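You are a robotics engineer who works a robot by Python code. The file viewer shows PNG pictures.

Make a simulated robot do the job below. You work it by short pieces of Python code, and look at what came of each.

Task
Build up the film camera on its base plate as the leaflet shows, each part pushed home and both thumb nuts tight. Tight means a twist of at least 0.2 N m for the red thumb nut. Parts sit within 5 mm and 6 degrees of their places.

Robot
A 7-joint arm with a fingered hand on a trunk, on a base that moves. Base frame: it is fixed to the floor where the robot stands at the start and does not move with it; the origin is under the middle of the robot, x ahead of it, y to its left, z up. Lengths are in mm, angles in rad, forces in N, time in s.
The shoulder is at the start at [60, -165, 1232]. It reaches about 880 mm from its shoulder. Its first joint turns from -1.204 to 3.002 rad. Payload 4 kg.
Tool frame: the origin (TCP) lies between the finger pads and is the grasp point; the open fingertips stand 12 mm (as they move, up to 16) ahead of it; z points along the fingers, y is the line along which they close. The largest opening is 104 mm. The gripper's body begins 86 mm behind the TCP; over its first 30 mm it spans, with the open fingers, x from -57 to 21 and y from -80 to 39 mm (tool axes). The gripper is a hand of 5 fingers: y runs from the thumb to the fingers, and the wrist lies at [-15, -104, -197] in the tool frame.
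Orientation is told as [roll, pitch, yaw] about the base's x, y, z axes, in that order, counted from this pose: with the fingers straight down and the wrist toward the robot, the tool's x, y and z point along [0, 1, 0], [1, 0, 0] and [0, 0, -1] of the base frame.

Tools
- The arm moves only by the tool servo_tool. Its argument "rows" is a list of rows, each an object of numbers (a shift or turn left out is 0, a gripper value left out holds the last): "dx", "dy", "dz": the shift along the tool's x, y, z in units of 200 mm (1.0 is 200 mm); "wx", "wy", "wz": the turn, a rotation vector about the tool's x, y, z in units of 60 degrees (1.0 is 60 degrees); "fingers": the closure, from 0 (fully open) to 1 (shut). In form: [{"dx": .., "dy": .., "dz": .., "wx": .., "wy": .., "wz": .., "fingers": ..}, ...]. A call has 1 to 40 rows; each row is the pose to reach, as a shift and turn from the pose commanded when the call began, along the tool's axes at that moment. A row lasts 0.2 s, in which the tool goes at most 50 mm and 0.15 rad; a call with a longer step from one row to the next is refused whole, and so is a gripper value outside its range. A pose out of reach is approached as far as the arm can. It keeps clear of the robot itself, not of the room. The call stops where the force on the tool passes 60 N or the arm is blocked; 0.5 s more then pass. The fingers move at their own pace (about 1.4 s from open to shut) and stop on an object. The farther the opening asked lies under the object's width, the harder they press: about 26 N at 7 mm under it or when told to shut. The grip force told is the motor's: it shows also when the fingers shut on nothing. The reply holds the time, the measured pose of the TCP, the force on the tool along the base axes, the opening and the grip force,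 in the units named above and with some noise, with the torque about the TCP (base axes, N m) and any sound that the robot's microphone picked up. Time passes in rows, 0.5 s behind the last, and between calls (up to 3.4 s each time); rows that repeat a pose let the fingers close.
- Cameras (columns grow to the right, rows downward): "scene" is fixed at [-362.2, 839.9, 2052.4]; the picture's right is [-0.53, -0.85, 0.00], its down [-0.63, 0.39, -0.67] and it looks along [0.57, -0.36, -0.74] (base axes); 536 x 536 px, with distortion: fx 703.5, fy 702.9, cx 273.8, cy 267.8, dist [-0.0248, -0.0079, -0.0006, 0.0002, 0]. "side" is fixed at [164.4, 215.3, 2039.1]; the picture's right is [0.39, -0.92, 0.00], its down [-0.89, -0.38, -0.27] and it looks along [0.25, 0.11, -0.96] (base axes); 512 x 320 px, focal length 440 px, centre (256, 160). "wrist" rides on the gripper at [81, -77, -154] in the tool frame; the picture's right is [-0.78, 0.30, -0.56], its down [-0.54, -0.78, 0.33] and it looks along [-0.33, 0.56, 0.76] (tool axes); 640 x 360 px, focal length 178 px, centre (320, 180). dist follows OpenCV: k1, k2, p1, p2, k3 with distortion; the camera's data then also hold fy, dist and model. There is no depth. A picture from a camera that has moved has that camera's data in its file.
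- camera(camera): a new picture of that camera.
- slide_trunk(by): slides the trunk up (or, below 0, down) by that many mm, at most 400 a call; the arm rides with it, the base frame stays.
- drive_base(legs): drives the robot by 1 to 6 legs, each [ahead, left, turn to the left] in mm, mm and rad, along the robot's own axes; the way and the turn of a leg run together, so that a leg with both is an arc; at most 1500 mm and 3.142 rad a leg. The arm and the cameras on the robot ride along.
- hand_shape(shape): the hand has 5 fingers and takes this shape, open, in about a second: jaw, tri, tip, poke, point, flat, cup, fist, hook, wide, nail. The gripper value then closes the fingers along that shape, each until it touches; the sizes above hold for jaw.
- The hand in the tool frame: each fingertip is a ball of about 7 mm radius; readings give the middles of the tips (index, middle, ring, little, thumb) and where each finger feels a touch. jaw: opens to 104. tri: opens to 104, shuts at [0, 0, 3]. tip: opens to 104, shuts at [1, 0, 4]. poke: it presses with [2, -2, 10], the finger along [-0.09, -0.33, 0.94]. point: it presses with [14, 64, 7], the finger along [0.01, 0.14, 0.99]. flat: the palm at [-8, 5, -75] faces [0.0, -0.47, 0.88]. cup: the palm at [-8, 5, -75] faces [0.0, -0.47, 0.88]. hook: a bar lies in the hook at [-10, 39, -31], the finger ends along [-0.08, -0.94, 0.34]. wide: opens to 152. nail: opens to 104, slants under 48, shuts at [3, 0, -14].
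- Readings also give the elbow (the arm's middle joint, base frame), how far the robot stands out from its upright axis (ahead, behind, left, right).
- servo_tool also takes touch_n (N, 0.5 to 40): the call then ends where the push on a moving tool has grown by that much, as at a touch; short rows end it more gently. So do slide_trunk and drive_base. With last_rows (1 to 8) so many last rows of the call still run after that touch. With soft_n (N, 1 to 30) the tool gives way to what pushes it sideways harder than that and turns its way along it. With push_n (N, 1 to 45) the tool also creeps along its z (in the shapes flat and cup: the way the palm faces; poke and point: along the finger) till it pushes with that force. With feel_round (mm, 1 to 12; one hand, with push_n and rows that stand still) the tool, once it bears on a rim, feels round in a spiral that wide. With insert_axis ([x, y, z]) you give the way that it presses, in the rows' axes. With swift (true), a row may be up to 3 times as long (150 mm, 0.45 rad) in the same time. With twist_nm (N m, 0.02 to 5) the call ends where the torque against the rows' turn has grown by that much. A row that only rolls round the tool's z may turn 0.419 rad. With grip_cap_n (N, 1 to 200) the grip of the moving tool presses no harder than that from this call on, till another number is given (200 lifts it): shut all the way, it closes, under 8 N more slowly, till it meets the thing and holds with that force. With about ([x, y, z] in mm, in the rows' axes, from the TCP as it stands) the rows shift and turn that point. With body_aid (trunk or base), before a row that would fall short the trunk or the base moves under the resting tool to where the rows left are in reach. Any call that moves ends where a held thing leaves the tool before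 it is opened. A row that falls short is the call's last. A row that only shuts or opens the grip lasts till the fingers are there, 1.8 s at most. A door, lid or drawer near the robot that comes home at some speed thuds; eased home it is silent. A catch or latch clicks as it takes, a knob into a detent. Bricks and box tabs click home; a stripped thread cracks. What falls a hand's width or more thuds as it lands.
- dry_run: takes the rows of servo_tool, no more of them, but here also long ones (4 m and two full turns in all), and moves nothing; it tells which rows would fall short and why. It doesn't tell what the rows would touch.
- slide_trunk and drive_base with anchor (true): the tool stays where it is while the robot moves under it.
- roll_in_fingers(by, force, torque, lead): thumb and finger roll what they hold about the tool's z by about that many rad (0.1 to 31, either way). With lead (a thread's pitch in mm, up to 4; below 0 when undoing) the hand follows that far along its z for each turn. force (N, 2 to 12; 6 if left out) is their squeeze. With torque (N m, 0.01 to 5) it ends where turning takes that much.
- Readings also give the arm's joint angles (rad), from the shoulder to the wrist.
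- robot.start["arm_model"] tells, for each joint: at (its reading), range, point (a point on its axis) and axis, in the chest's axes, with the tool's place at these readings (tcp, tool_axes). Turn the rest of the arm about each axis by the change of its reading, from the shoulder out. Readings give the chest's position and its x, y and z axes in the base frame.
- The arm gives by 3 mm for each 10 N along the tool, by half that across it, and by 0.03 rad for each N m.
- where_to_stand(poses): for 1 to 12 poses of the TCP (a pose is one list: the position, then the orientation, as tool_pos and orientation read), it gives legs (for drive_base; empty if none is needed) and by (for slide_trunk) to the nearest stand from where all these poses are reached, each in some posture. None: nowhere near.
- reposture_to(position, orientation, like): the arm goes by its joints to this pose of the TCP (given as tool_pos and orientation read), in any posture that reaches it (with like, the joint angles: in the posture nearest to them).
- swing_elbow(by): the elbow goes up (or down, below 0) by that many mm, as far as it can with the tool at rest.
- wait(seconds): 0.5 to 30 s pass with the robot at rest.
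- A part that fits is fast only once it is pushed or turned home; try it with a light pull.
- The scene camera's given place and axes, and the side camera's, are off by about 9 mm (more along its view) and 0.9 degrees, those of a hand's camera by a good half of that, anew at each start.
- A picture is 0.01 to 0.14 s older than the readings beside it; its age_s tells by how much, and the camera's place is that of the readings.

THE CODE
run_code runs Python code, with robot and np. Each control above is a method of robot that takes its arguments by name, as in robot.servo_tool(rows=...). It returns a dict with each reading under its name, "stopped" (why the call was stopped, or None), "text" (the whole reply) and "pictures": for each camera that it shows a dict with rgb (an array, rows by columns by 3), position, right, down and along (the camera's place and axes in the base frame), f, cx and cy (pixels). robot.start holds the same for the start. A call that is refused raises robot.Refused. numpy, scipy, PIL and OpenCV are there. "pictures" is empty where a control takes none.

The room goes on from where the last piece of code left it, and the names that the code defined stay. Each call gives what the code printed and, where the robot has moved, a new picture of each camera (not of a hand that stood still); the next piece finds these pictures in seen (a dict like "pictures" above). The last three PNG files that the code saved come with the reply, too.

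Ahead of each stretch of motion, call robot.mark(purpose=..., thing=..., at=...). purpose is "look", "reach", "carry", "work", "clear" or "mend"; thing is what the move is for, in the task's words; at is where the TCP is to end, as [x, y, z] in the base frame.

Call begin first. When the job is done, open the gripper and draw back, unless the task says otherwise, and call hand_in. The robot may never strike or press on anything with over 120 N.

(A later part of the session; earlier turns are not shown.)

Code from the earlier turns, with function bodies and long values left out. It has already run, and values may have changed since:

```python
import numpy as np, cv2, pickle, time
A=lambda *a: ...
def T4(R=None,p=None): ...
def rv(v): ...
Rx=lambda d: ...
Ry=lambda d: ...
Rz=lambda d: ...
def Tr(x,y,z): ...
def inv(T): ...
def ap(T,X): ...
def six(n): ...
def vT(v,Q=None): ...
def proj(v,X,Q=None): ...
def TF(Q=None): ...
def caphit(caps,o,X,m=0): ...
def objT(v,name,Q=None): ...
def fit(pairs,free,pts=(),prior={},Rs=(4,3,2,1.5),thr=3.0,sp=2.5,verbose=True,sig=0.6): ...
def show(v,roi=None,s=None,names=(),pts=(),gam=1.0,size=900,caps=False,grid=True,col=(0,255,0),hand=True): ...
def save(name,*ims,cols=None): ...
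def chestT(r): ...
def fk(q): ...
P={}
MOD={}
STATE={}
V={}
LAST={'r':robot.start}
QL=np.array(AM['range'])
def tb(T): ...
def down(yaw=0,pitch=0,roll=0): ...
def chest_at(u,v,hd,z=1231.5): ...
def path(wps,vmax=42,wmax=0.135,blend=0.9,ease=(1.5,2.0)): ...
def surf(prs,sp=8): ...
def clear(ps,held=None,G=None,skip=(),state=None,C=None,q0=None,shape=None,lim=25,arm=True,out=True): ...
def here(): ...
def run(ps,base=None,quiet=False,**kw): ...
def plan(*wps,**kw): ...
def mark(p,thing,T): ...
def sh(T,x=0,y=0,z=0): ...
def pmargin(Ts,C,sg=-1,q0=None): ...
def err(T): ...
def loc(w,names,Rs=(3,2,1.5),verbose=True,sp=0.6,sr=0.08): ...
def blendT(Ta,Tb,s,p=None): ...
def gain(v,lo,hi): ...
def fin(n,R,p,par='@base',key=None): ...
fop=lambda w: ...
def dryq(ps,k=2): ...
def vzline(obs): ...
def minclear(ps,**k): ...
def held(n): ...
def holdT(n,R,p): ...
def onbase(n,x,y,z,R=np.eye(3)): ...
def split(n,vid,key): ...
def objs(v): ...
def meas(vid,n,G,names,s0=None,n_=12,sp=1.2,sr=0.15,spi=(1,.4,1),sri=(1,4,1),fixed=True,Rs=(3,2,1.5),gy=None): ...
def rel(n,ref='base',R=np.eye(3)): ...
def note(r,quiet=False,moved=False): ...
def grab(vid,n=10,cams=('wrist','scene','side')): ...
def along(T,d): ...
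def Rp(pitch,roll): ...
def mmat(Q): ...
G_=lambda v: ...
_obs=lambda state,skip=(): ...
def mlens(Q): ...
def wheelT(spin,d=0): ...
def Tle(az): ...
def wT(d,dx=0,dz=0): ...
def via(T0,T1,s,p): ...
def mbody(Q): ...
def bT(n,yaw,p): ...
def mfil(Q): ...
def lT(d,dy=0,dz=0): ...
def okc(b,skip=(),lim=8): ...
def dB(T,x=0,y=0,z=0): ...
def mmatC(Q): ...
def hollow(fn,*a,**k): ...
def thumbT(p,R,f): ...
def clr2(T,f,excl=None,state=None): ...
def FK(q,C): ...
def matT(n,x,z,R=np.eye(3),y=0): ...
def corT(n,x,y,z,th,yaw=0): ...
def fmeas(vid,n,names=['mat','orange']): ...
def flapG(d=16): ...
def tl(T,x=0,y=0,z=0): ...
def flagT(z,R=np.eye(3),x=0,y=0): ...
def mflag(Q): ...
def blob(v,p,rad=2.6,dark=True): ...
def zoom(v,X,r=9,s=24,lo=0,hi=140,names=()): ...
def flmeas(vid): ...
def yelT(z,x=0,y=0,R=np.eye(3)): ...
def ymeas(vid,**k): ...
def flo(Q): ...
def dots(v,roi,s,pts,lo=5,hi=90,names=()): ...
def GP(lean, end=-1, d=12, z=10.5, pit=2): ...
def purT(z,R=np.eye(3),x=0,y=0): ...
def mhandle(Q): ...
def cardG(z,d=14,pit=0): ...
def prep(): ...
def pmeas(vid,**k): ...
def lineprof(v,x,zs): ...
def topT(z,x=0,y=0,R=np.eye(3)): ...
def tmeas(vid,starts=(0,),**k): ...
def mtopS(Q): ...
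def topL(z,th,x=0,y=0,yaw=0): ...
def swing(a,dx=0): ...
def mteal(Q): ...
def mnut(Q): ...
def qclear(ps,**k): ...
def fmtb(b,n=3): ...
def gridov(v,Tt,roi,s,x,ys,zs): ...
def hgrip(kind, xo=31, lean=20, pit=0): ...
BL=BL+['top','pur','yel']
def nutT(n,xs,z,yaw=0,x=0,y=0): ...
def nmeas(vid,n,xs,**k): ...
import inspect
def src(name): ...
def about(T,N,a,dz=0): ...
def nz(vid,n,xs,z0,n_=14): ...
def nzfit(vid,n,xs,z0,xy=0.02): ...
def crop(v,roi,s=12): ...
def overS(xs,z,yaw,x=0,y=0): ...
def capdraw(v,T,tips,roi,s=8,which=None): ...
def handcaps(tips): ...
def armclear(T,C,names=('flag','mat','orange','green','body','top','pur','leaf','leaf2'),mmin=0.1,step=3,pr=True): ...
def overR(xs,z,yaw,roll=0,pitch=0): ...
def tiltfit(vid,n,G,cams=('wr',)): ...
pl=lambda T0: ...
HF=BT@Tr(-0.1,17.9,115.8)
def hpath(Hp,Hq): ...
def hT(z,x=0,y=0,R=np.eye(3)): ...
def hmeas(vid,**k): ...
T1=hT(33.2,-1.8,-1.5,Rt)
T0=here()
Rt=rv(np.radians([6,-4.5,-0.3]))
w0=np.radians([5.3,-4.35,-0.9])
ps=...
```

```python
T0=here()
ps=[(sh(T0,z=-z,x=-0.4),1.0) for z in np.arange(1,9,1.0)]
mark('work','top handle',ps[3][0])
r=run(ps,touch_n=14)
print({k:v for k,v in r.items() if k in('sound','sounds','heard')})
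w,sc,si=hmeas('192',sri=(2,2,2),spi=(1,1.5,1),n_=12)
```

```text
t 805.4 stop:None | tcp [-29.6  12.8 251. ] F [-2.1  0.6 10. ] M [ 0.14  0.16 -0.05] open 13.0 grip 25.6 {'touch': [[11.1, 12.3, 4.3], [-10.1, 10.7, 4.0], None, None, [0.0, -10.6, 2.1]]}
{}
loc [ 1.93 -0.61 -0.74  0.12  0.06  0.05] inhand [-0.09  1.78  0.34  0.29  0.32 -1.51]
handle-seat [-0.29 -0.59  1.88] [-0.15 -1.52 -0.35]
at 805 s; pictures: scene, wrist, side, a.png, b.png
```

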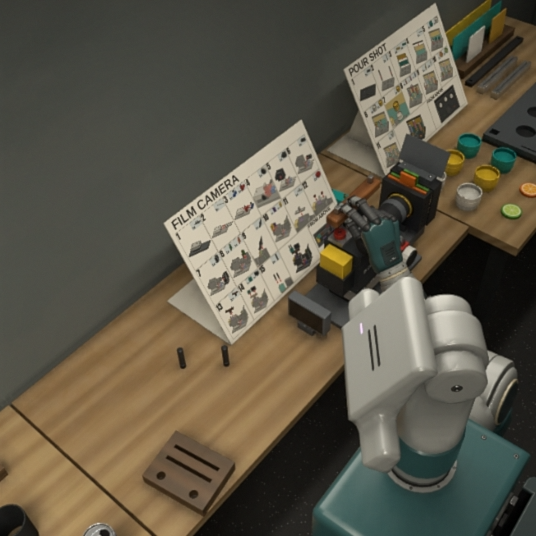

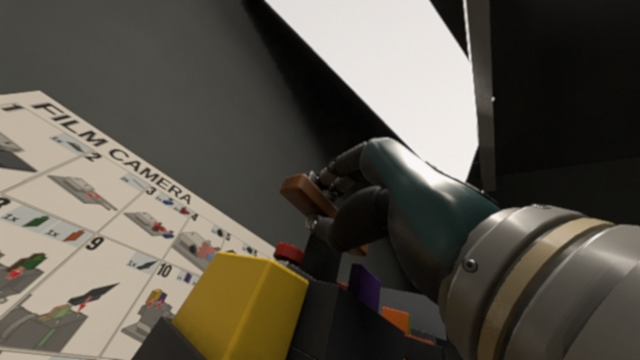

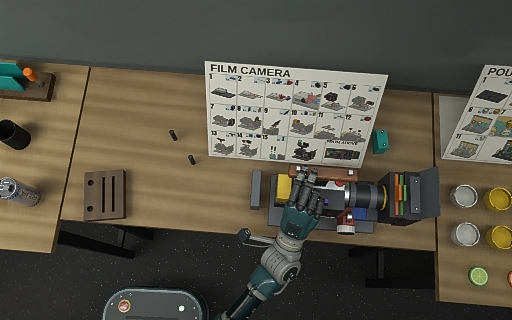

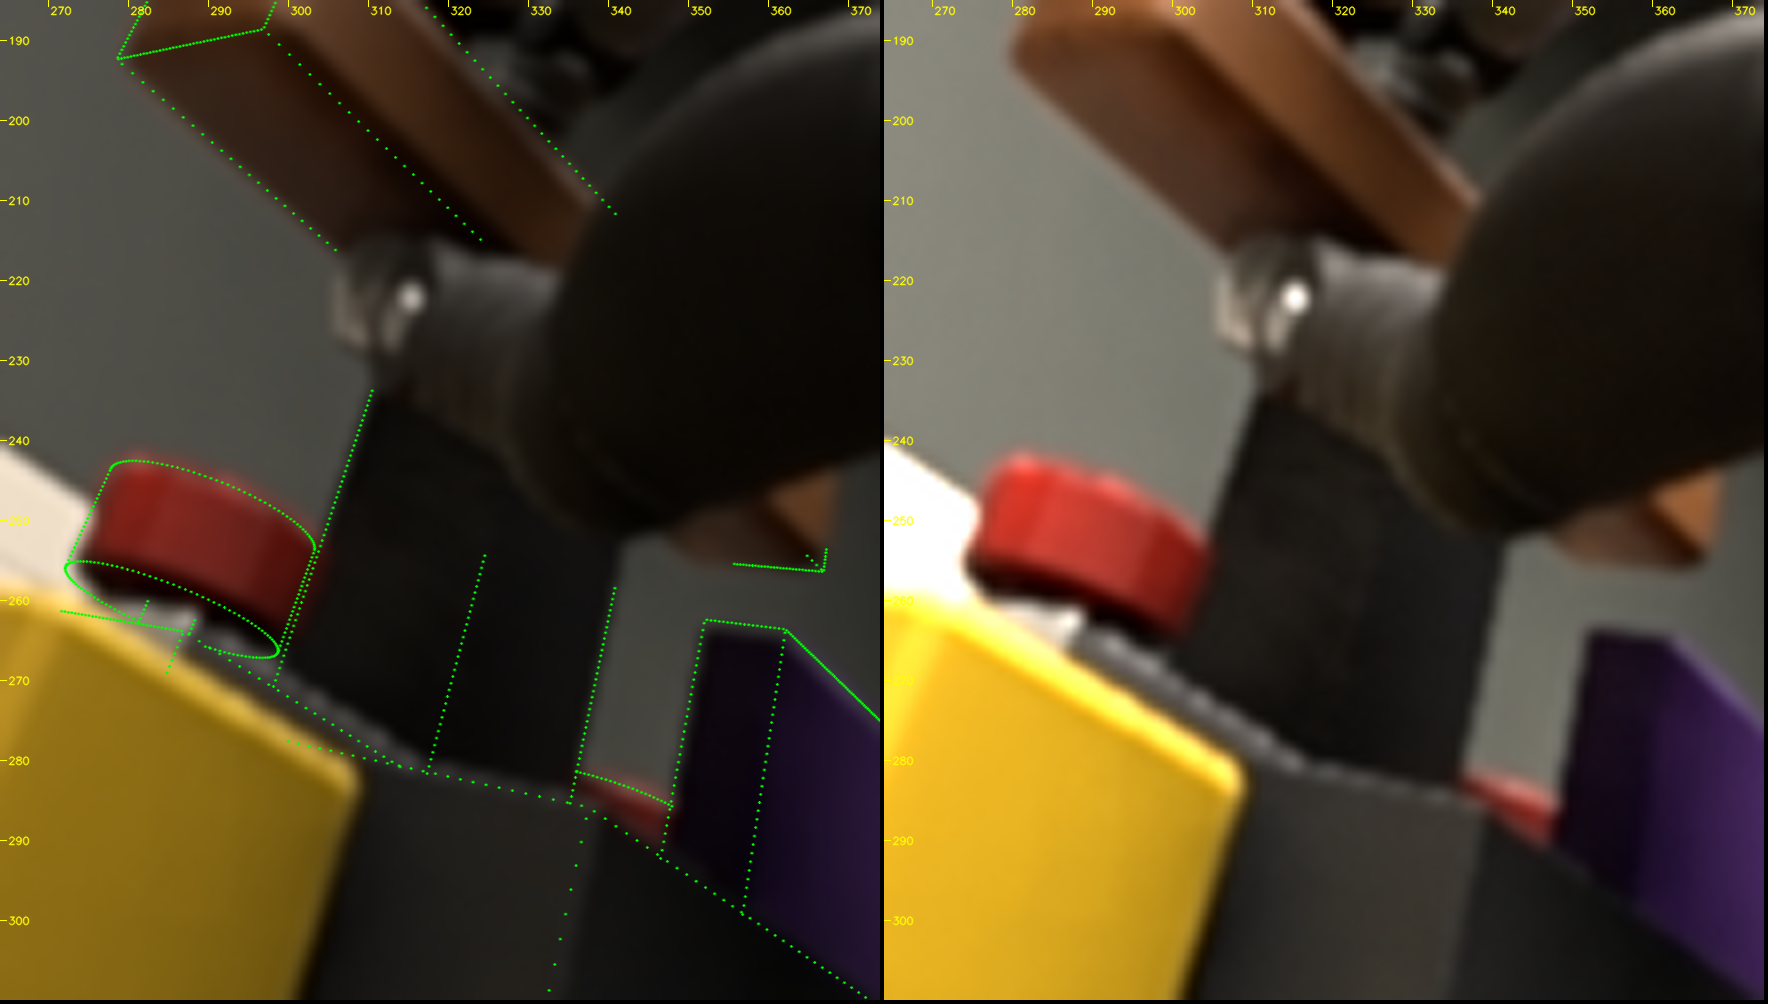

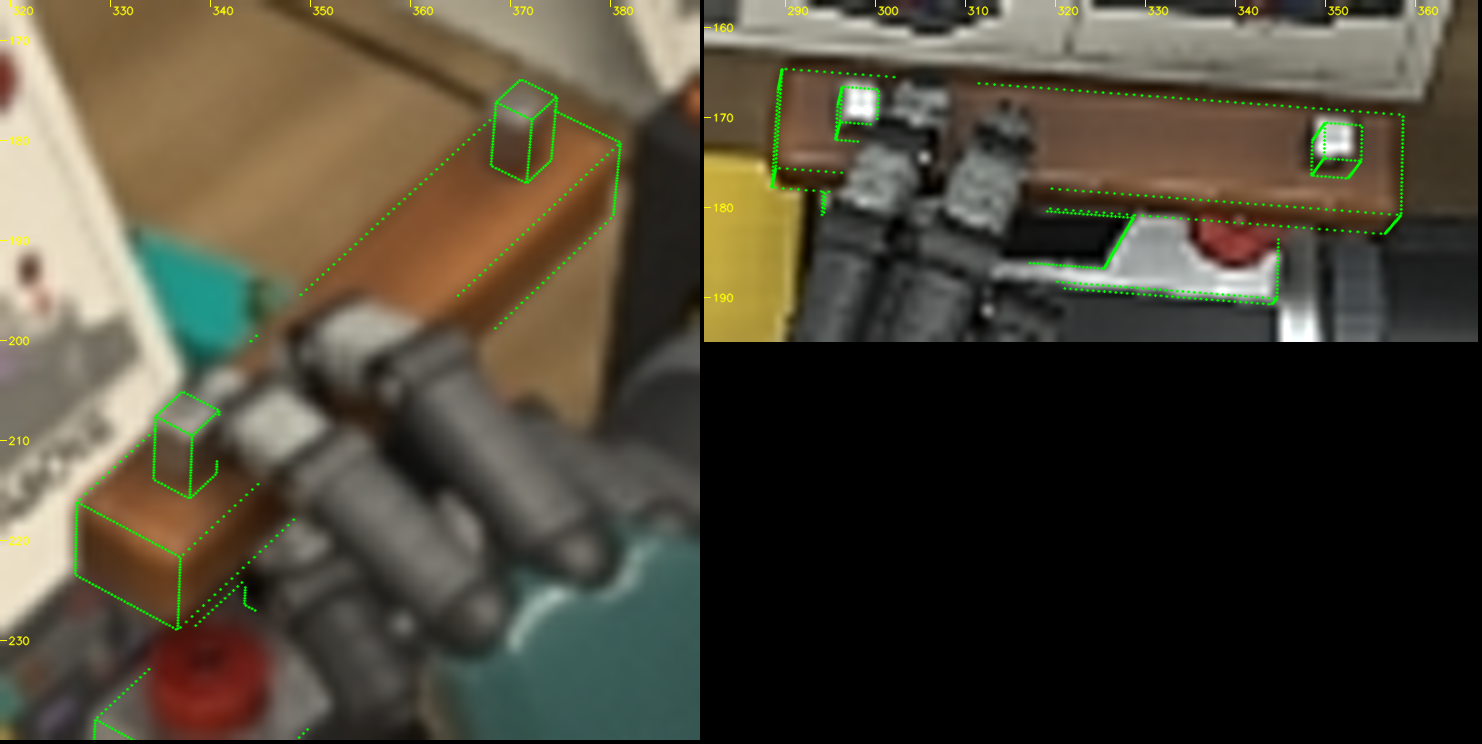

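```python
print(tb(objT(STATE,'mon'))[:3,:].round(2)); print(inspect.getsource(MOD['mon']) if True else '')
print({k:round(v,1) for k,v in P.items() if k.split('.')[0] in('mo','mn','m','tl','te','t','an','a')})
MF=HF@Tr(56.2,0,76+1)
print([ (k,np.round(p[2],1)) for k,p in enumerate(MOD['mon'](P))])
```

```text
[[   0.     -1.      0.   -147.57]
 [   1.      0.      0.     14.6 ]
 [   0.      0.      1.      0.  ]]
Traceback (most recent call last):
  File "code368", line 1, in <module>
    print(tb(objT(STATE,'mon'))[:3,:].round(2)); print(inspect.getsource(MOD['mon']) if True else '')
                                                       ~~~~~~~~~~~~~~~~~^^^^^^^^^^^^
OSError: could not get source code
at 805 s; pictures: none, as the robot has not moved
```

```python
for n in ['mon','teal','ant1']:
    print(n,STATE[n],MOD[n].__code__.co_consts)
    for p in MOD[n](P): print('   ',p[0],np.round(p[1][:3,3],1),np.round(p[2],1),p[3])
def bestviews(n,k=6,z=30):
    out=[]
    for key,v in V.items():
        if key[:2]!='wr' or v['state'].get(n)!=STATE[n]: continue
        X=ap(objT(STATE,n),A(0,0,z)); Cm=vT(v); pc=(inv(Cm)@np.r_[X,1])[:3]; p=np.ravel(proj(v,X[None]))[:2]
        if pc[2]>0 and 25<p[0]<615 and 25<p[1]<335 and not caphit(v['caps'],Cm[:3,3],X[None],4)[0]:
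            d=inv(objT(STATE,n))[:3,:3]@(Cm[:3,3]-X); out.append((178/pc[2],key,round(np.degrees(np.arctan2(d[1],d[0]))),round(np.degrees(np.arcsin(d[2]/np.linalg.norm(d))))))
    out.sort(reverse=True); return out
for n in ['mon','teal','ant1','ant2']: print(n,[(round(a,2),b,c,d) for a,b,c,d in bestviews(n)[:14]])
```

```text
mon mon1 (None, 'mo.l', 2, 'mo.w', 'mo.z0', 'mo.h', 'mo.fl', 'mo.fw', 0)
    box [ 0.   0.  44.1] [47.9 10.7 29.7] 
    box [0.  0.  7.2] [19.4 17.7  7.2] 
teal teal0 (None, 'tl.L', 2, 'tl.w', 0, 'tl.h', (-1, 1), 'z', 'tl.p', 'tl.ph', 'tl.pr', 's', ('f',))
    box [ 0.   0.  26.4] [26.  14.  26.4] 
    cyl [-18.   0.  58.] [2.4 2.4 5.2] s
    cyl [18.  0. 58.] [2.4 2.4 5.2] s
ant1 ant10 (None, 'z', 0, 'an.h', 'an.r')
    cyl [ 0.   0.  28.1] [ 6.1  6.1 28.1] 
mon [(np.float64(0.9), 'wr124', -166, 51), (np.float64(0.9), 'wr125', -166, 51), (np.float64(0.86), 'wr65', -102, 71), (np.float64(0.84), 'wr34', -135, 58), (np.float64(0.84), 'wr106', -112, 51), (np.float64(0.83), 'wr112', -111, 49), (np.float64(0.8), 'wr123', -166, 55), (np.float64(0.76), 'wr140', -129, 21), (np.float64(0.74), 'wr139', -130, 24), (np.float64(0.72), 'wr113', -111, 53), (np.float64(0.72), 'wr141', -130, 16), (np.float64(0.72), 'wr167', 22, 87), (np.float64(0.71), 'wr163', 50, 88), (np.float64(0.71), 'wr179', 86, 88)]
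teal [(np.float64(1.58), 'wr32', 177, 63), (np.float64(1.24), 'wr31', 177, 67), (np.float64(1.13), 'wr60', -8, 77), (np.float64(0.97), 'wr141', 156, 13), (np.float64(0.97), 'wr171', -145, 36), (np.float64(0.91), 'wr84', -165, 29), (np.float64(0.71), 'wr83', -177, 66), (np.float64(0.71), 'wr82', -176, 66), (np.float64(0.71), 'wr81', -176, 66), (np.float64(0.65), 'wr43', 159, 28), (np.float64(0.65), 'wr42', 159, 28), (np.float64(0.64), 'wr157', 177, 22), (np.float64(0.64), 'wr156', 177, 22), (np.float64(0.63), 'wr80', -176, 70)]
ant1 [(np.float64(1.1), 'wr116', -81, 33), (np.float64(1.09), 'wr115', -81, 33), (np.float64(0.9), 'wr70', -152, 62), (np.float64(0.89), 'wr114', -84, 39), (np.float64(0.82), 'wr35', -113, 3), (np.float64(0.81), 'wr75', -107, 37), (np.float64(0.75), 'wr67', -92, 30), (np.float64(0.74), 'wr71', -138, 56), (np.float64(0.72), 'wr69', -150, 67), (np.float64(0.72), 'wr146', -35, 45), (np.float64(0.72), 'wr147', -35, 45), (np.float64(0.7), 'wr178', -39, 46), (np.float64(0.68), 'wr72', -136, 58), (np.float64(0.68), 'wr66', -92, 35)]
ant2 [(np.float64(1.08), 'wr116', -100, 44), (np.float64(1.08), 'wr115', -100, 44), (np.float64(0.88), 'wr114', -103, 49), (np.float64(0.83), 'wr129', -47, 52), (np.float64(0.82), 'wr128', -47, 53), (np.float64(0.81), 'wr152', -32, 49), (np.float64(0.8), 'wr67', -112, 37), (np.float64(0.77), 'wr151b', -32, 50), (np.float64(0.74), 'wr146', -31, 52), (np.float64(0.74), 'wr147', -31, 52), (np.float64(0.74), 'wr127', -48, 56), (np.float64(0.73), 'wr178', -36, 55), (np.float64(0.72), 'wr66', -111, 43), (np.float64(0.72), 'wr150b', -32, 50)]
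at 805 s; pictures: none, as the robot has not moved
```

```python
MF=HF@T4(Rz(180),(56.2,0,76+1)); TFin=HF@Tr(-56.2,0,76+1)
M0=objT(STATE,'mon')
def mg(yaw,roll,pitch=0,z=62,x=0): return T4(down(yaw,pitch,roll),(x,0,z))
stands=[(u,v,1275) for u in (-510,-430,-350,-270,-190,-110,-30,50) for v in (-440,-490,-540)]
for yaw in (180,0):
  for roll in (-40,-25,-10,0,10,25,40):
    G_=mg(yaw,roll); a=[(round(float(pmargin([M0@G_],chest_at(u,v,92,z))),2),u,v) for u,v,z in stands]; b=[(round(float(pmargin([MF@G_],chest_at(u,v,92,z))),2),u,v) for u,v,z in stands]
    both=max((min(x[0],y[0]),x[1],x[2]) for x,y in zip(a,b))
    print(yaw,roll,'here',a[0][0],'pick',sorted(a)[::-1][:2],'place',sorted(b)[::-1][:2],'both',both,'z',np.round(tb(M0@G_)[:3,2],2))
```

```text
180 -40 here 0.23 pick [(0.23, -510, -440), (0.23, -510, -490)] place [(0.81, -510, -540), (0.74, -510, -490)] both (0.23, -510, -440) z [-0.   -0.64 -0.77]
180 -25 here 0.29 pick [(0.32, -510, -490), (0.32, -510, -540)] place [(0.86, -510, -490), (0.8, -510, -540)] both (0.32, -510, -490) z [-0.   -0.42 -0.91]
180 -10 here 0.36 pick [(0.43, -510, -540), (0.41, -510, -490)] place [(0.87, -510, -490), (0.81, -430, -490)] both (0.43, -510, -540) z [-0.   -0.17 -0.98]
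180 0 here 0.39 pick [(0.45, -510, -540), (0.44, -430, -540)] place [(0.85, -430, -490), (0.85, -510, -490)] both (0.45, -510, -540) z [ 0.  0. -1.]
180 10 here 0.38 pick [(0.5, -510, -540), (0.42, -510, -490)] place [(0.86, -430, -490), (0.81, -350, -540)] both (0.47, -510, -540) z [ 0.    0.17 -0.98]
180 25 here 0.37 pick [(0.44, -510, -540), (0.4, -510, -490)] place [(0.88, -350, -490), (0.86, -350, -540)] both (0.4, -510, -490) z [ 0.    0.42 -0.91]
180 40 here 0.33 pick [(0.63, -510, -540), (0.5, -430, -540)] place [(0.91, -270, -540), (0.8, -350, -490)] both (0.47, -430, -540) z [ 0.    0.64 -0.77]
0 -40 here 0.75 pick [(0.96, -510, -540), (0.89, -510, -490)] place [(0.34, 50, -440), (0.28, 50, -490)] both (0.34, 50, -440) z [ 0.    0.64 -0.77]
0 -25 here 0.84 pick [(0.98, -430, -540), (0.91, -510, -490)] place [(0.31, 50, -440), (0.26, -30, -440)] both (0.31, 50, -440) z [ 0.    0.42 -0.91]
0 -10 here 0.83 pick [(0.98, -110, -540), (0.97, -350, -540)] place [(0.25, 50, -440), (0.23, -30, -440)] both (0.25, 50, -440) z [ 0.    0.17 -0.98]
0 0 here 0.74 pick [(1.0, -190, -540), (0.92, -110, -490)] place [(0.22, 50, -440), (0.22, -30, -440)] both (0.22, 50, -440) z [ 0.  0. -1.]
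0 10 here 0.63 pick [(0.94, -110, -490), (0.91, -190, -490)] place [(0.28, -430, -440), (0.23, -510, -440)] both (0.28, -430, -440) z [-0.   -0.17 -0.98]
0 25 here 0.44 pick [(0.84, -110, -440), (0.77, -190, -440)] place [(0.38, -510, -440), (0.29, -430, -490)] both (0.38, -510, -440) z [-0.   -0.42 -0.91]
0 40 here 0.13 pick [(0.65, -110, -440), (0.59, -190, -440)] place [(0.41, -510, -490), (0.39, -510, -440)] both (0.25, -430, -440) z [-0.   -0.64 -0.77]
at 805 s; pictures: none, as the robot has not moved
```

```python
fin('handle',Rz(180),(-0.1,17.9,115.8+1.0),par='@body',key='handleF')
C=chestT(LAST['r'])
for roll in (0,15,30):
  for pitch in (-10,-5,0,5,10):
    G_=mg(180,roll,pitch); T=M0@G_
    print(roll,pitch,round(pmargin([T],C),2),fmtb(qclear([(sh(T,z=z,x=-0*z),fop(34)) for z in (100,70,40,20,0)],skip=('mon',),arm=False,lim=30)),'|',fmtb(qclear([(sh(T,z=z),fop(34)) for z in (0,)],skip=('mon',),arm=False,lim=30)), np.round(tb(T)[:3,2],2))
for n in ['yel','body','base']:
    X=ap(inv(TF())@objT(STATE,n),surf(MOD[n](P))); print(n,X.min(0).round(),X.max(0).round())
```

```text
0 -10 0.5 body -11(mid), yel -8(mid), handle 24(palm) | body -10(mid), yel -5(mid) [-0.17  0.   -0.98]
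0 -5 0.48 body -9(mid), yel -6(mid) | body -8(mid), yel -3(mid) [-0.09  0.   -1.  ]
0 0 0.4 body -7(mid), yel -3(mid) | body -7(mid), yel -2(mid) [ 0.  0. -1.]
0 5 0.36 body -4(mid), yel -0(mid) | body -4(mid), yel -0(mid) [ 0.09 -0.   -1.  ]
0 10 0.31 body -1(mid), yel 3(mid) | body -1(mid), yel 3(mid) [ 0.17 -0.   -0.98]
15 -10 0.5 body -11(mid), yel -7(mid), handle 27(idx) | body -8(mid), yel -3(mid), base 30(mid) [-0.17  0.26 -0.95]
15 -5 0.45 body -9(mid), yel -5(mid) | body -7(mid), yel -1(mid) [-0.08  0.26 -0.96]
15 0 0.37 body -7(mid), yel -3(mid) | body -7(mid), yel -0(mid) [ 0.    0.26 -0.97]
15 5 0.34 body -4(mid), yel -1(mid) | body -4(mid), yel 0(mid) [ 0.09  0.26 -0.96]
15 10 0.27 body -2(mid), yel 2(mid) | body -2(mid), yel 3(mid) [ 0.17  0.26 -0.95]
30 -10 0.44 body -10(mid), yel -6(mid), base 29(mid) | body -5(mid), yel 0(mid), base 29(mid) [-0.15  0.5  -0.85]
30 -5 0.43 body -9(mid), yel -5(mid) | body -5(mid), yel 2(mid) [-0.07  0.5  -0.86]
30 0 0.43 body -7(mid), yel -3(mid) | body -5(mid), yel 2(mid) [ 0.    0.5  -0.87]
30 5 0.44 body -5(mid), yel -1(mid) | body -5(mid), yel 3(mid) [ 0.08  0.5  -0.86]
30 10 0.45 body -3(mid), yel 1(mid) | body -3(mid), yel 3(mid) [ 0.15  0.5  -0.85]
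yel [-94. -32.  96.] [-62.  26. 176.]
body [-98. -48.  69.] [ 72.  42. 197.]
base [-108.  -73.    0.] [169.  66.  79.]
at 805 s; pictures: none, as the robot has not moved
```

```python
print({k:round(P[k],1) for k in ['c.l','c.bl','c.bw','c.bz0','c.bz1']})
for pitch in (10,14,18):
  for roll in (0,-8,8):
   for z in (60,):
    G_=mg(180,roll,pitch,z=z); T=M0@G_
    app=[(sh(T,z=zz,x=-2.5-0.35*max(0,zz-22)),fop(32)) for zz in (100,70,40,22,10,0)]
    print(pitch,roll,z,round(pmargin([T],C),2),'|',fmtb(qclear(app,skip=('mon',),arm=False,lim=30)),'|',fmtb(qclear([(T,fop(19))],skip=('mon',),arm=False,lim=30)),'|',{k:(round(v[0],1),str(v[1]),v[2]) for k,v in qclear(app,arm=False,lim=8).items()})
```

```text
{'c.l': 59.9, 'c.bl': 38.2, 'c.bw': 33.8, 'c.bz0': 20.0, 'c.bz1': 68.7}
10 0 60 0.32 | body 2(mid), yel 6(mid) | body 4(mid), yel 8(mid) | {'body': (np.float64(2.0), 'mid', 3), 'yel': (np.float64(6.1), 'mid', 3), 'mon': (np.float64(2.0), 'idx', 4)}
10 -8 60 0.27 | body 2(mid), yel 6(mid) | body 4(mid), yel 8(mid) | {'body': (np.float64(2.2), 'mid', 3), 'yel': (np.float64(6.3), 'mid', 3), 'mon': (np.float64(2.2), 'idx', 4)}
10 8 60 0.29 | body 2(mid), yel 6(mid) | body 3(mid), yel 8(mid) | {'body': (np.float64(1.8), 'mid', 3), 'yel': (np.float64(5.8), 'mid', 3), 'mon': (np.float64(1.9), 'idx', 4)}
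14 0 60 0.25 | body 5(mid), yel 9(mid) | body 6(mid), yel 10(mid) | {'body': (np.float64(4.8), 'mid', 3), 'mon': (np.float64(2.0), 'idx', 4)}
14 -8 60 0.28 | body 5(mid), yel 9(mid) | body 6(mid), yel 11(mid) | {'body': (np.float64(5.0), 'mid', 3), 'mon': (np.float64(2.2), 'idx', 4)}
14 8 60 0.27 | body 4(mid), yel 8(mid) | body 6(mid), yel 10(mid) | {'body': (np.float64(4.4), 'mid', 3), 'mon': (np.float64(1.7), 'idx', 4)}
18 0 60 0.26 | body 8(mid), yel 12(mid) | body 9(mid), yel 13(mid) | {'body': (np.float64(7.7), 'mid', 3), 'mon': (np.float64(1.8), 'idx', 4)}
18 -8 60 0.22 | body 8(mid), yel 12(mid) | body 9(mid), yel 13(mid) | {'body': (np.float64(8.0), 'mid', 3), 'mon': (np.float64(2.1), 'idx', 4)}
18 8 60 0.22 | body 7(mid), yel 11(mid) | body 8(mid), yel 13(mid) | {'body': (np.float64(7.2), 'mid', 3), 'mon': (np.float64(1.5), 'idx', 5)}
at 805 s; pictures: none, as the robot has not moved
```

```python
Gm=mg(180,0,14,z=60); Mp=M0@Gm
T0=here(); T0r=hT(0.5) if False else T0
Ta=sh(T0,z=2)
Tb=sh(tl(Ta,0,0,-32),z=3); Tc=sh(tl(Ta,0,0,-62),z=32,x=-15)
Mpre=sh(Mp,z=34,x=-6.7)
ps1=path([(Ta,fop(36)),(Tb,fop(38),14),(Tc,fop(38),22)])
W2=via(Tc,Mpre,0.55,(-165,-15,270)); W3=via(Tc,Mpre,1.0,(-182,14,175))
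ps2=path([(Tc,fop(38)),(W2,fop(34)),(W3,fop(32),30),(Mpre,fop(32),18)])
b=qclear(ps1+ps2,lim=30); print(len(ps1),len(ps2),{k:(round(v[0]),str(v[1]),v[2]) for k,v in b.items()},dryq(ps1+ps2,1))
for p,q in list(zip(ps1+ps2,clear.qs))[::2]:
    pts=ap(inv(TF())@C,fk(q)[1]); print(np.round(tb(p[0])[:3,3]),'elbow',np.round(pts[3]),'wrist',np.round(pts[5]),np.round(q,2))
print(clear.errs.max())
```

```text
7 20 {'body': (9, 'mid', 26), 'yel': (13, 'mid', 26), 'pur': (14, 'thumb', 0), 'top': (19, 'thumb', 0), 'nut2': (12, 'thumb', 0), 'handle': (1, 'idx', 0), 'mon': (14, 'thumb', 26)} OK
[-33.   8. 253.] elbow [-268. -430.   82.] wrist [ -76. -180.  139.] [-0.15  0.2   0.74  1.79 -0.27  0.55  0.63]
[-41. -13. 256.] elbow [-277. -450.   82.] wrist [ -85. -201.  142.] [-0.2   0.16  0.76  1.86 -0.26  0.54  0.64]
[-57. -36. 271.] elbow [-288. -473.   85.] wrist [-100. -223.  157.] [-0.27  0.13  0.78  1.98 -0.26  0.5   0.66]
[-66. -47. 281.] elbow [-293. -485.   86.] wrist [-110. -235.  168.] [-0.3   0.11  0.78  2.04 -0.26  0.47  0.67]
[-83. -42. 279.] elbow [-327. -482.   82.] wrist [-157. -231.  187.] [-0.29  0.02  0.73  2.18 -0.3   0.22  0.63]
[-110.  -33.  276.] elbow [-384. -454.   77.] wrist [-226. -217.  224.] [-0.21 -0.14  0.61  2.36 -0.41 -0.16  0.53]
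[-136.  -24.  273.] elbow [-376. -431.   74.] wrist [-286. -191.  266.] [-0.14 -0.1   0.35  2.45 -0.85 -0.67  0.78]
[-160.  -16.  266.] elbow [-376. -370.   74.] wrist [-330. -154.  307.] [ 0.03 -0.09  0.15  2.43 -1.02 -1.13  0.73]
[-170.   -6.  241.] elbow [-379. -315.   83.] wrist [-348. -110.  328.] [ 0.2  -0.09  0.08  2.32 -1.12 -1.46  0.72]
[-176.    3.  210.] elbow [-386. -270.   99.] wrist [-348.  -59.  338.] [ 0.34 -0.1   0.1   2.15 -1.16 -1.69  0.73]
[-179.   12.  178.] elbow [-406. -237.  119.] wrist [-335.  -13.  337.] [ 0.45 -0.16  0.2   1.99 -1.21 -1.79  0.75]
[-172.   14.  145.] elbow [-407. -241.  117.] wrist [-321.   -0.  311.] [ 0.44 -0.17  0.26  1.91 -1.18 -1.77  0.81]
[-160.   14.  111.] elbow [-398. -257.  107.] wrist [-309.    0.  277.] [ 0.39 -0.15  0.28  1.87 -1.13 -1.72  0.88]
[-154.   15.   94.] elbow [-389. -265.  102.] wrist [-303.    0.  260.] [ 0.36 -0.12  0.28  1.85 -1.09 -1.71  0.93]
0.0019438113396427071
at 805 s; pictures: scene, wrist, side
```

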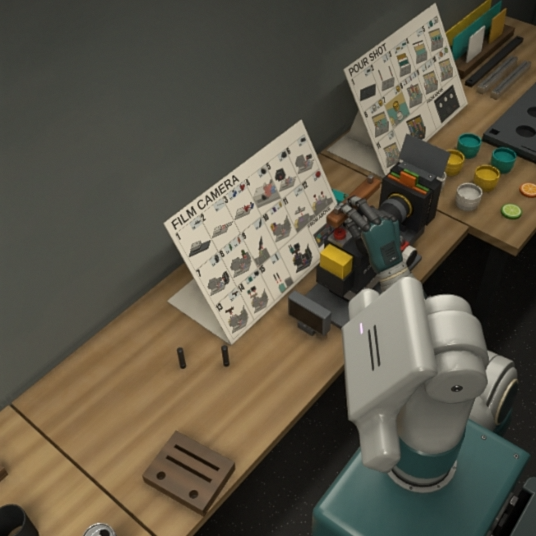

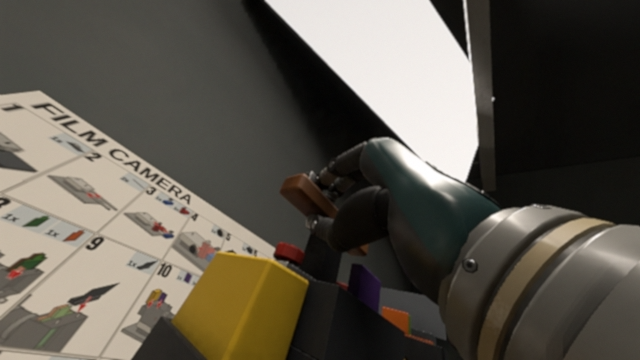

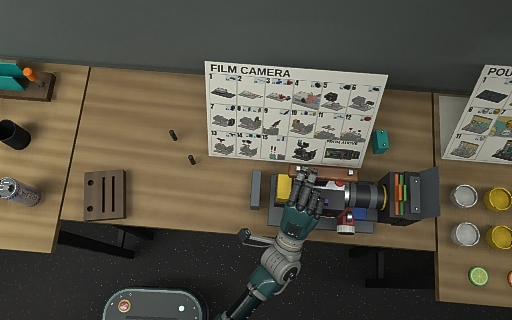

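```python
T0=here()
mark('clear','top handle',Tc)
r=run([(sh(T0,z=4),1.0),(sh(T0,z=8),fop(20)),(sh(T0,z=9),fop(30)),(sh(T0,z=9),fop(36))])
T0=here(); print(np.round((inv(HF)@T0)[:3,3],1))
Tb=tl(T0,0,0,-32); Tc=sh(tl(T0,0,0,-55),z=36,x=-22)
ps1=plan((Tb,fop(38),14),(Tc,fop(38),22))
b=qclear(ps1,lim=15); print({k:(round(v[0]),str(v[1]),v[2]) for k,v in b.items()})
r=run(ps1)
w,sc,si=grab('193',14); loc(w,BL+['mat','orange','nut1','nut2'],sp=2,sr=.25)
ks=six('handleF'); pr={k:(P[k],(.5,.5,2,1,1,1)[i]) for i,k in enumerate(ks)}
fit([(w,['handle']),(sc,['handle']),(si,['handle'])],ks,prior=pr,Rs=(3,2,1.5),verbose=False); print(np.round([P[k] for k in ks],2))
c=np.ravel(proj(w,ap(HF,A(0,0,25))[None]))[:2].astype(int); roi=(c[0]-55,c[1]-65,c[0]+55,min(c[1]+45,360))
save('a.png',show(gain(w,0,200),roi,s=8,names=['handle','top','body','nut1','nut2']),show(gain(w,0,120),roi,s=8))
save('b.png',show(gain(sc,0,160),'handle',size=800,names=['handle','top']),show(gain(sc,0,160),'handle',size=800))
```

```text
t 807.6 stop:None | tcp [-30.8  11.1 252.4] F [0.1 0.4 0.7] M [0.03 0.   0.  ] open 38.1 grip 0.0 
[-31.4  -3.4  67.6]
{'pur': (13, 'thumb', 0), 'nut2': (13, 'thumb', 0), 'handle': (1, 'idx', 0)}
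t 809.3 stop:None | tcp [-71.2 -38.6 284.8] F [-0.3 -0.9  0.4] M [0.02 0.03 0.01] open 38.4 grip 0.1 
loc [ 0.6   0.08 -0.43 -0.1  -0.05 -0.01]
[ -0.44  17.81 117.19   0.67  -0.42 178.31]
at 809 s; pictures: scene, wrist, side, a.png, b.png
```

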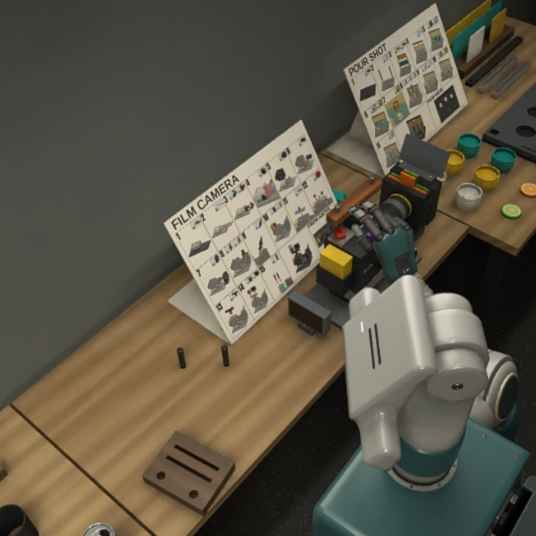

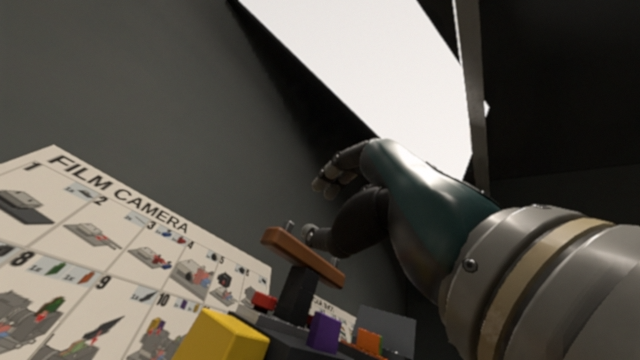

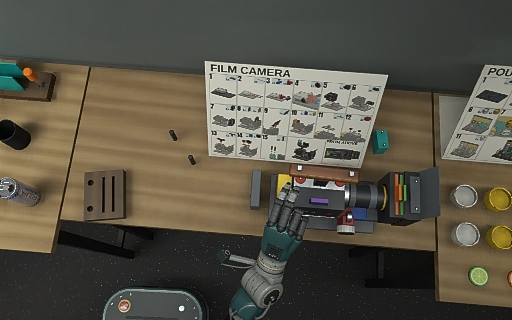

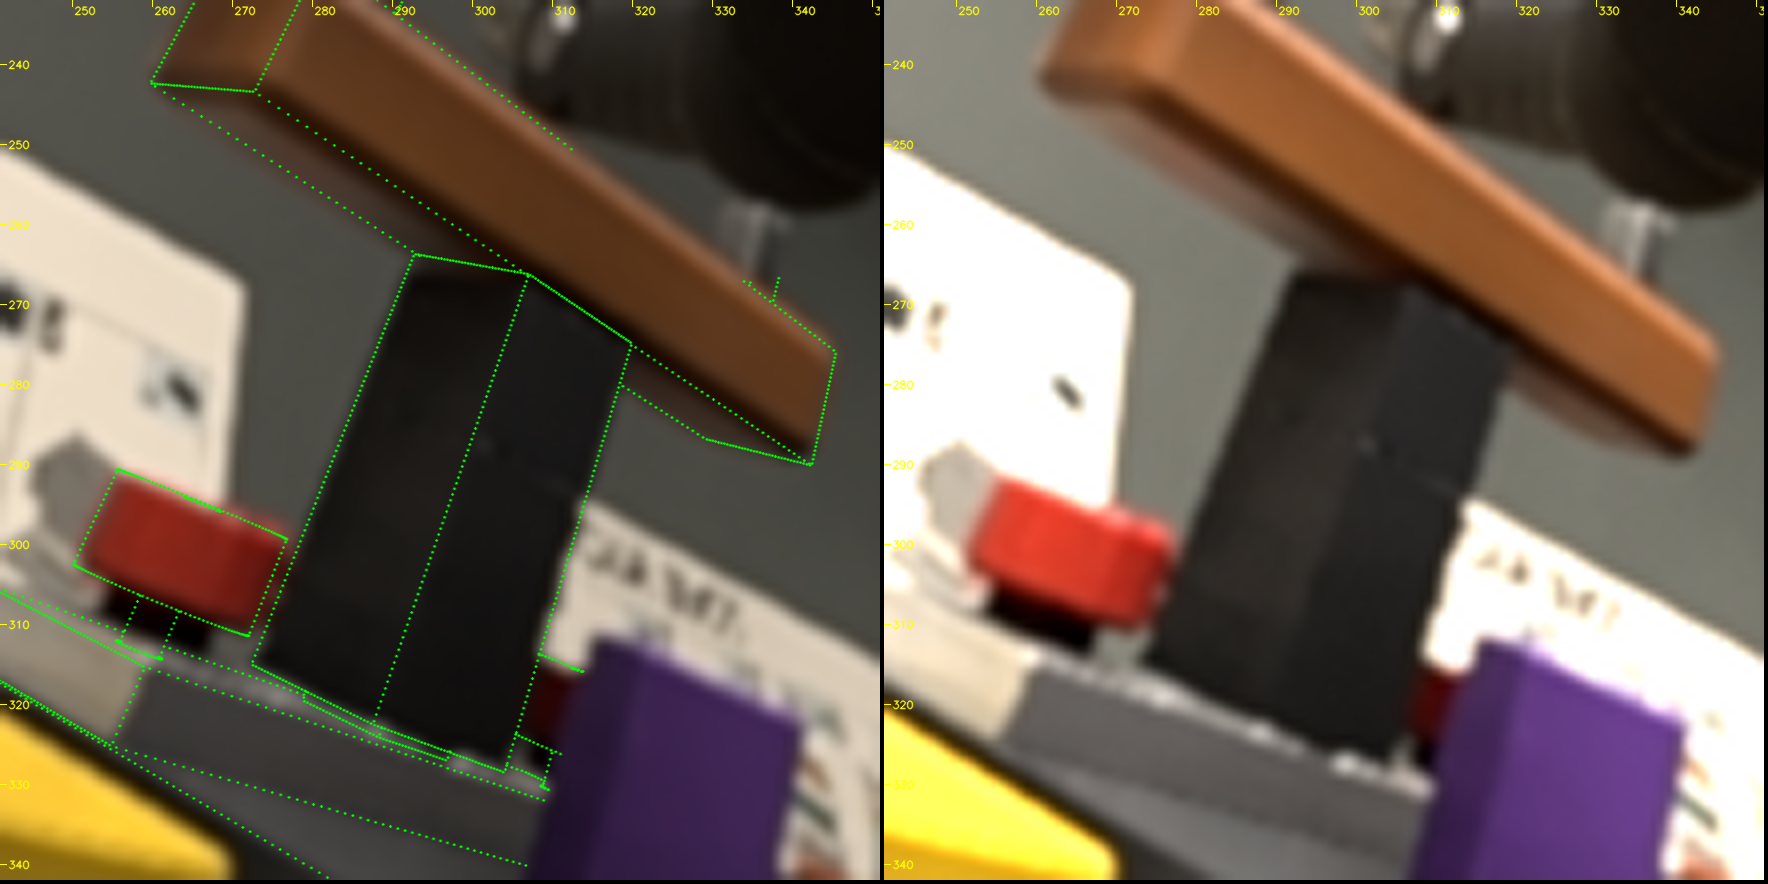

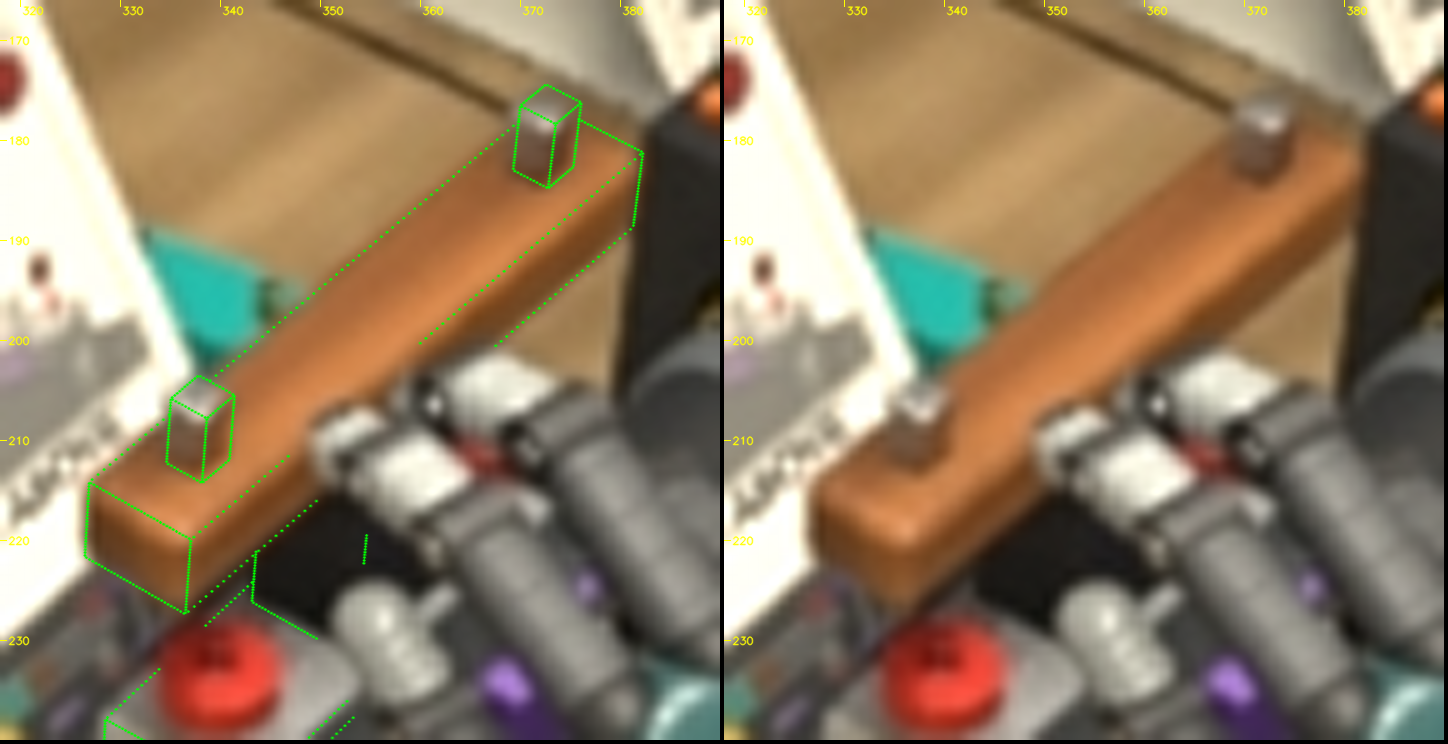

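```python
T0=here()
W1=via(T0,Mpre,0.25,(-130,-25,282)); W2=via(T0,Mpre,0.6,(-172,20,255)); W3=via(T0,Mpre,1.0,(-182,16,170))
ps=plan((W1,fop(36)),(W2,fop(34)),(W3,fop(32),30),(Mpre,fop(32),18))
b=qclear(ps,lim=30); print(len(ps),{k:(round(v[0]),str(v[1]),v[2]) for k,v in b.items()},np.round(np.minimum(clear.qs-QL[:,0],QL[:,1]-clear.qs).min(0),2))
d=dryq(ps,1); print(d); assert d=='OK' and okc(b,lim=7)
mark('reach','monitor',Mp)
r=run(ps); print(r['joint angles'],np.round(ap(inv(TF()),A(*r['elbow']))))
w,sc,si=grab('194',12); loc(w,['base','body','yel','mon','leaf','red','wheel'],sp=3,sr=.3); err(Mpre)
save('a.png',show(gain(w,0,200),(170,90,450,340),s=4,names=['mon','body','yel','base']),show(gain(sc,0,200),(280,230,370,340),s=7,names=['mon','body','yel']))
```

```text
20 {'yel': (13, 'mid', 19), 'body': (9, 'mid', 19), 'mon': (14, 'thumb', 19)} [0.86 0.22 1.82 0.1  1.66 0.22 2.07]
OK
t 815.0 stop:None | tcp [-154.    14.8   94.7] F [-0.3 -0.6  0.3] M [ 0.01 -0.   -0.01] open 33.0 grip 0.1 
[0.316, 0.038, 0.143, 1.862, -0.951, -1.859, 1.014] [-339. -273.   95.]
loc [ 1.03 -0.88 -0.35  0.21 -0.05 -0.12]
err tool axes [ 1.19 -0.42 -0.9 ] [ 0.08 -0.13 -0.24]
at 815 s; pictures: scene, wrist, side, a.png
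```

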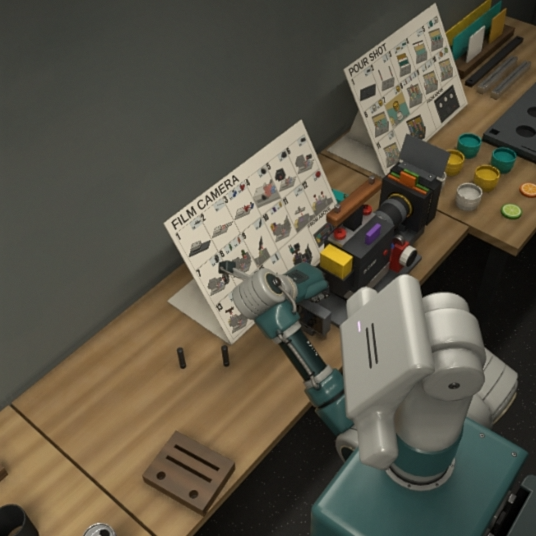

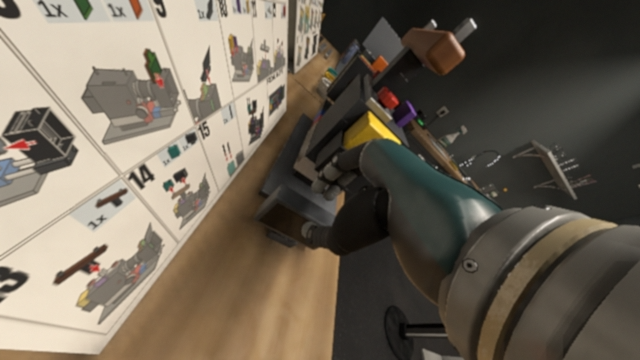

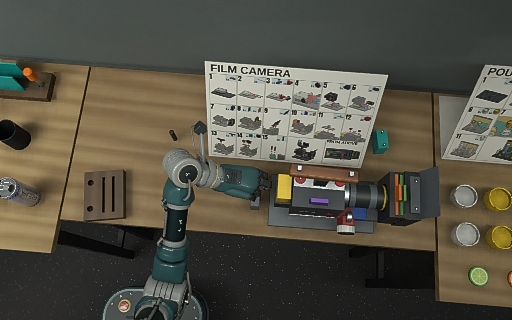

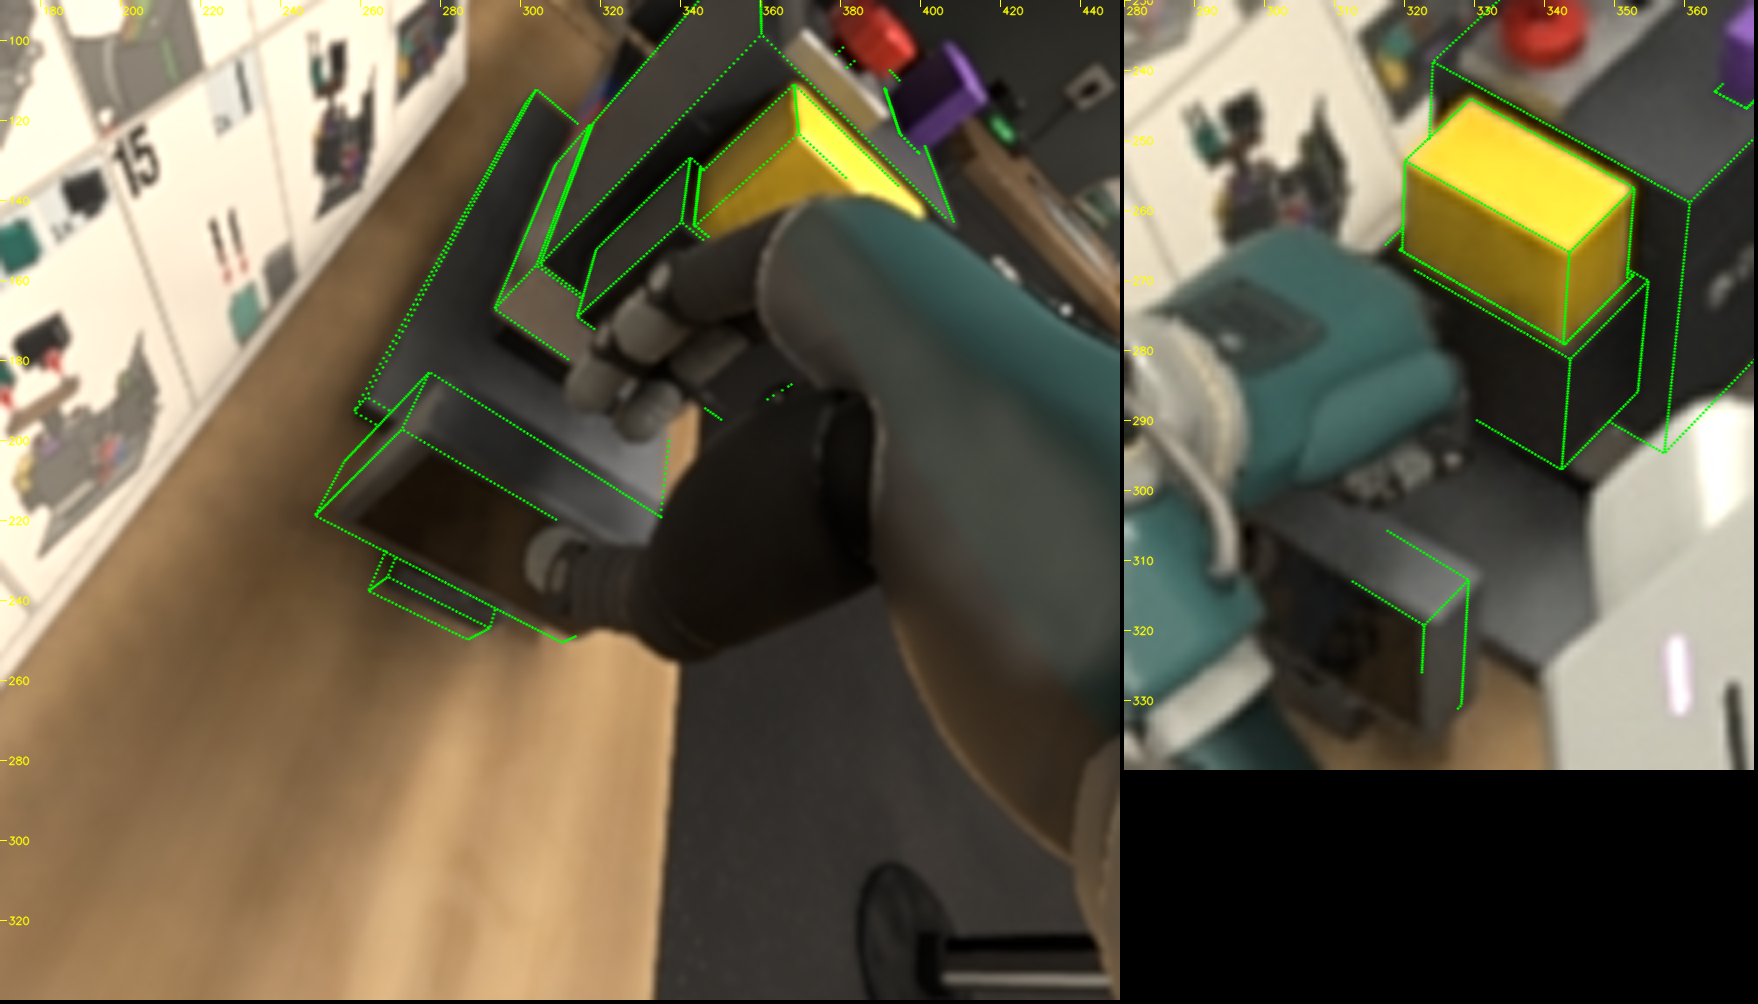

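```python
vs=[V[k] for k in ['wr194','wr179','wr167','wr163','wr178','wr124','wr123','wr140','wr139','wr106','wr112','wr65','wr34','wr165','wr161','sc168','si168','sc176','si176','sc193','si193','sc194'] if k in V and V[k]['state'].get('mon')=='mon1']
print(len(vs))
ks=['mon1.x','mon1.y','mon1.rz','mo.l','mo.w','mo.z0','mo.h','mo.fl','mo.fw']
print([k for k in P if k.startswith('mon1')],np.round([P[k] for k in ks],1))
pr={k:(P[k],3) for k in ks}
fit([(v,['mon']) for v in vs],ks,prior=pr,Rs=(3,2,1.5),verbose=False); print(np.round([P[k] for k in ks],1))
save('a.png',*[show(gain(V[k],0,170),'mon',size=480,names=['mon']) for k in ['wr194','wr179','wr124','wr140','sc168','si168','wr106','wr65']],cols=4)
save('b.png',*[show(gain(V[k],0,150),'mon',size=480) for k in ['wr194','wr179','wr124','wr140','sc168','si168','wr106','wr65']],cols=4)
```

```text
22
['mon1.x', 'mon1.y', 'mon1.z', 'mon1.rx', 'mon1.ry', 'mon1.rz'] [-147.6   14.6   89.8   95.7   21.3   14.3   73.8   38.8   35.4]
[-146.7   10.6   90.4   94.7   22.8   16.8   76.6   39.2   29.1]
at 815 s; pictures: a.png, b.png
```

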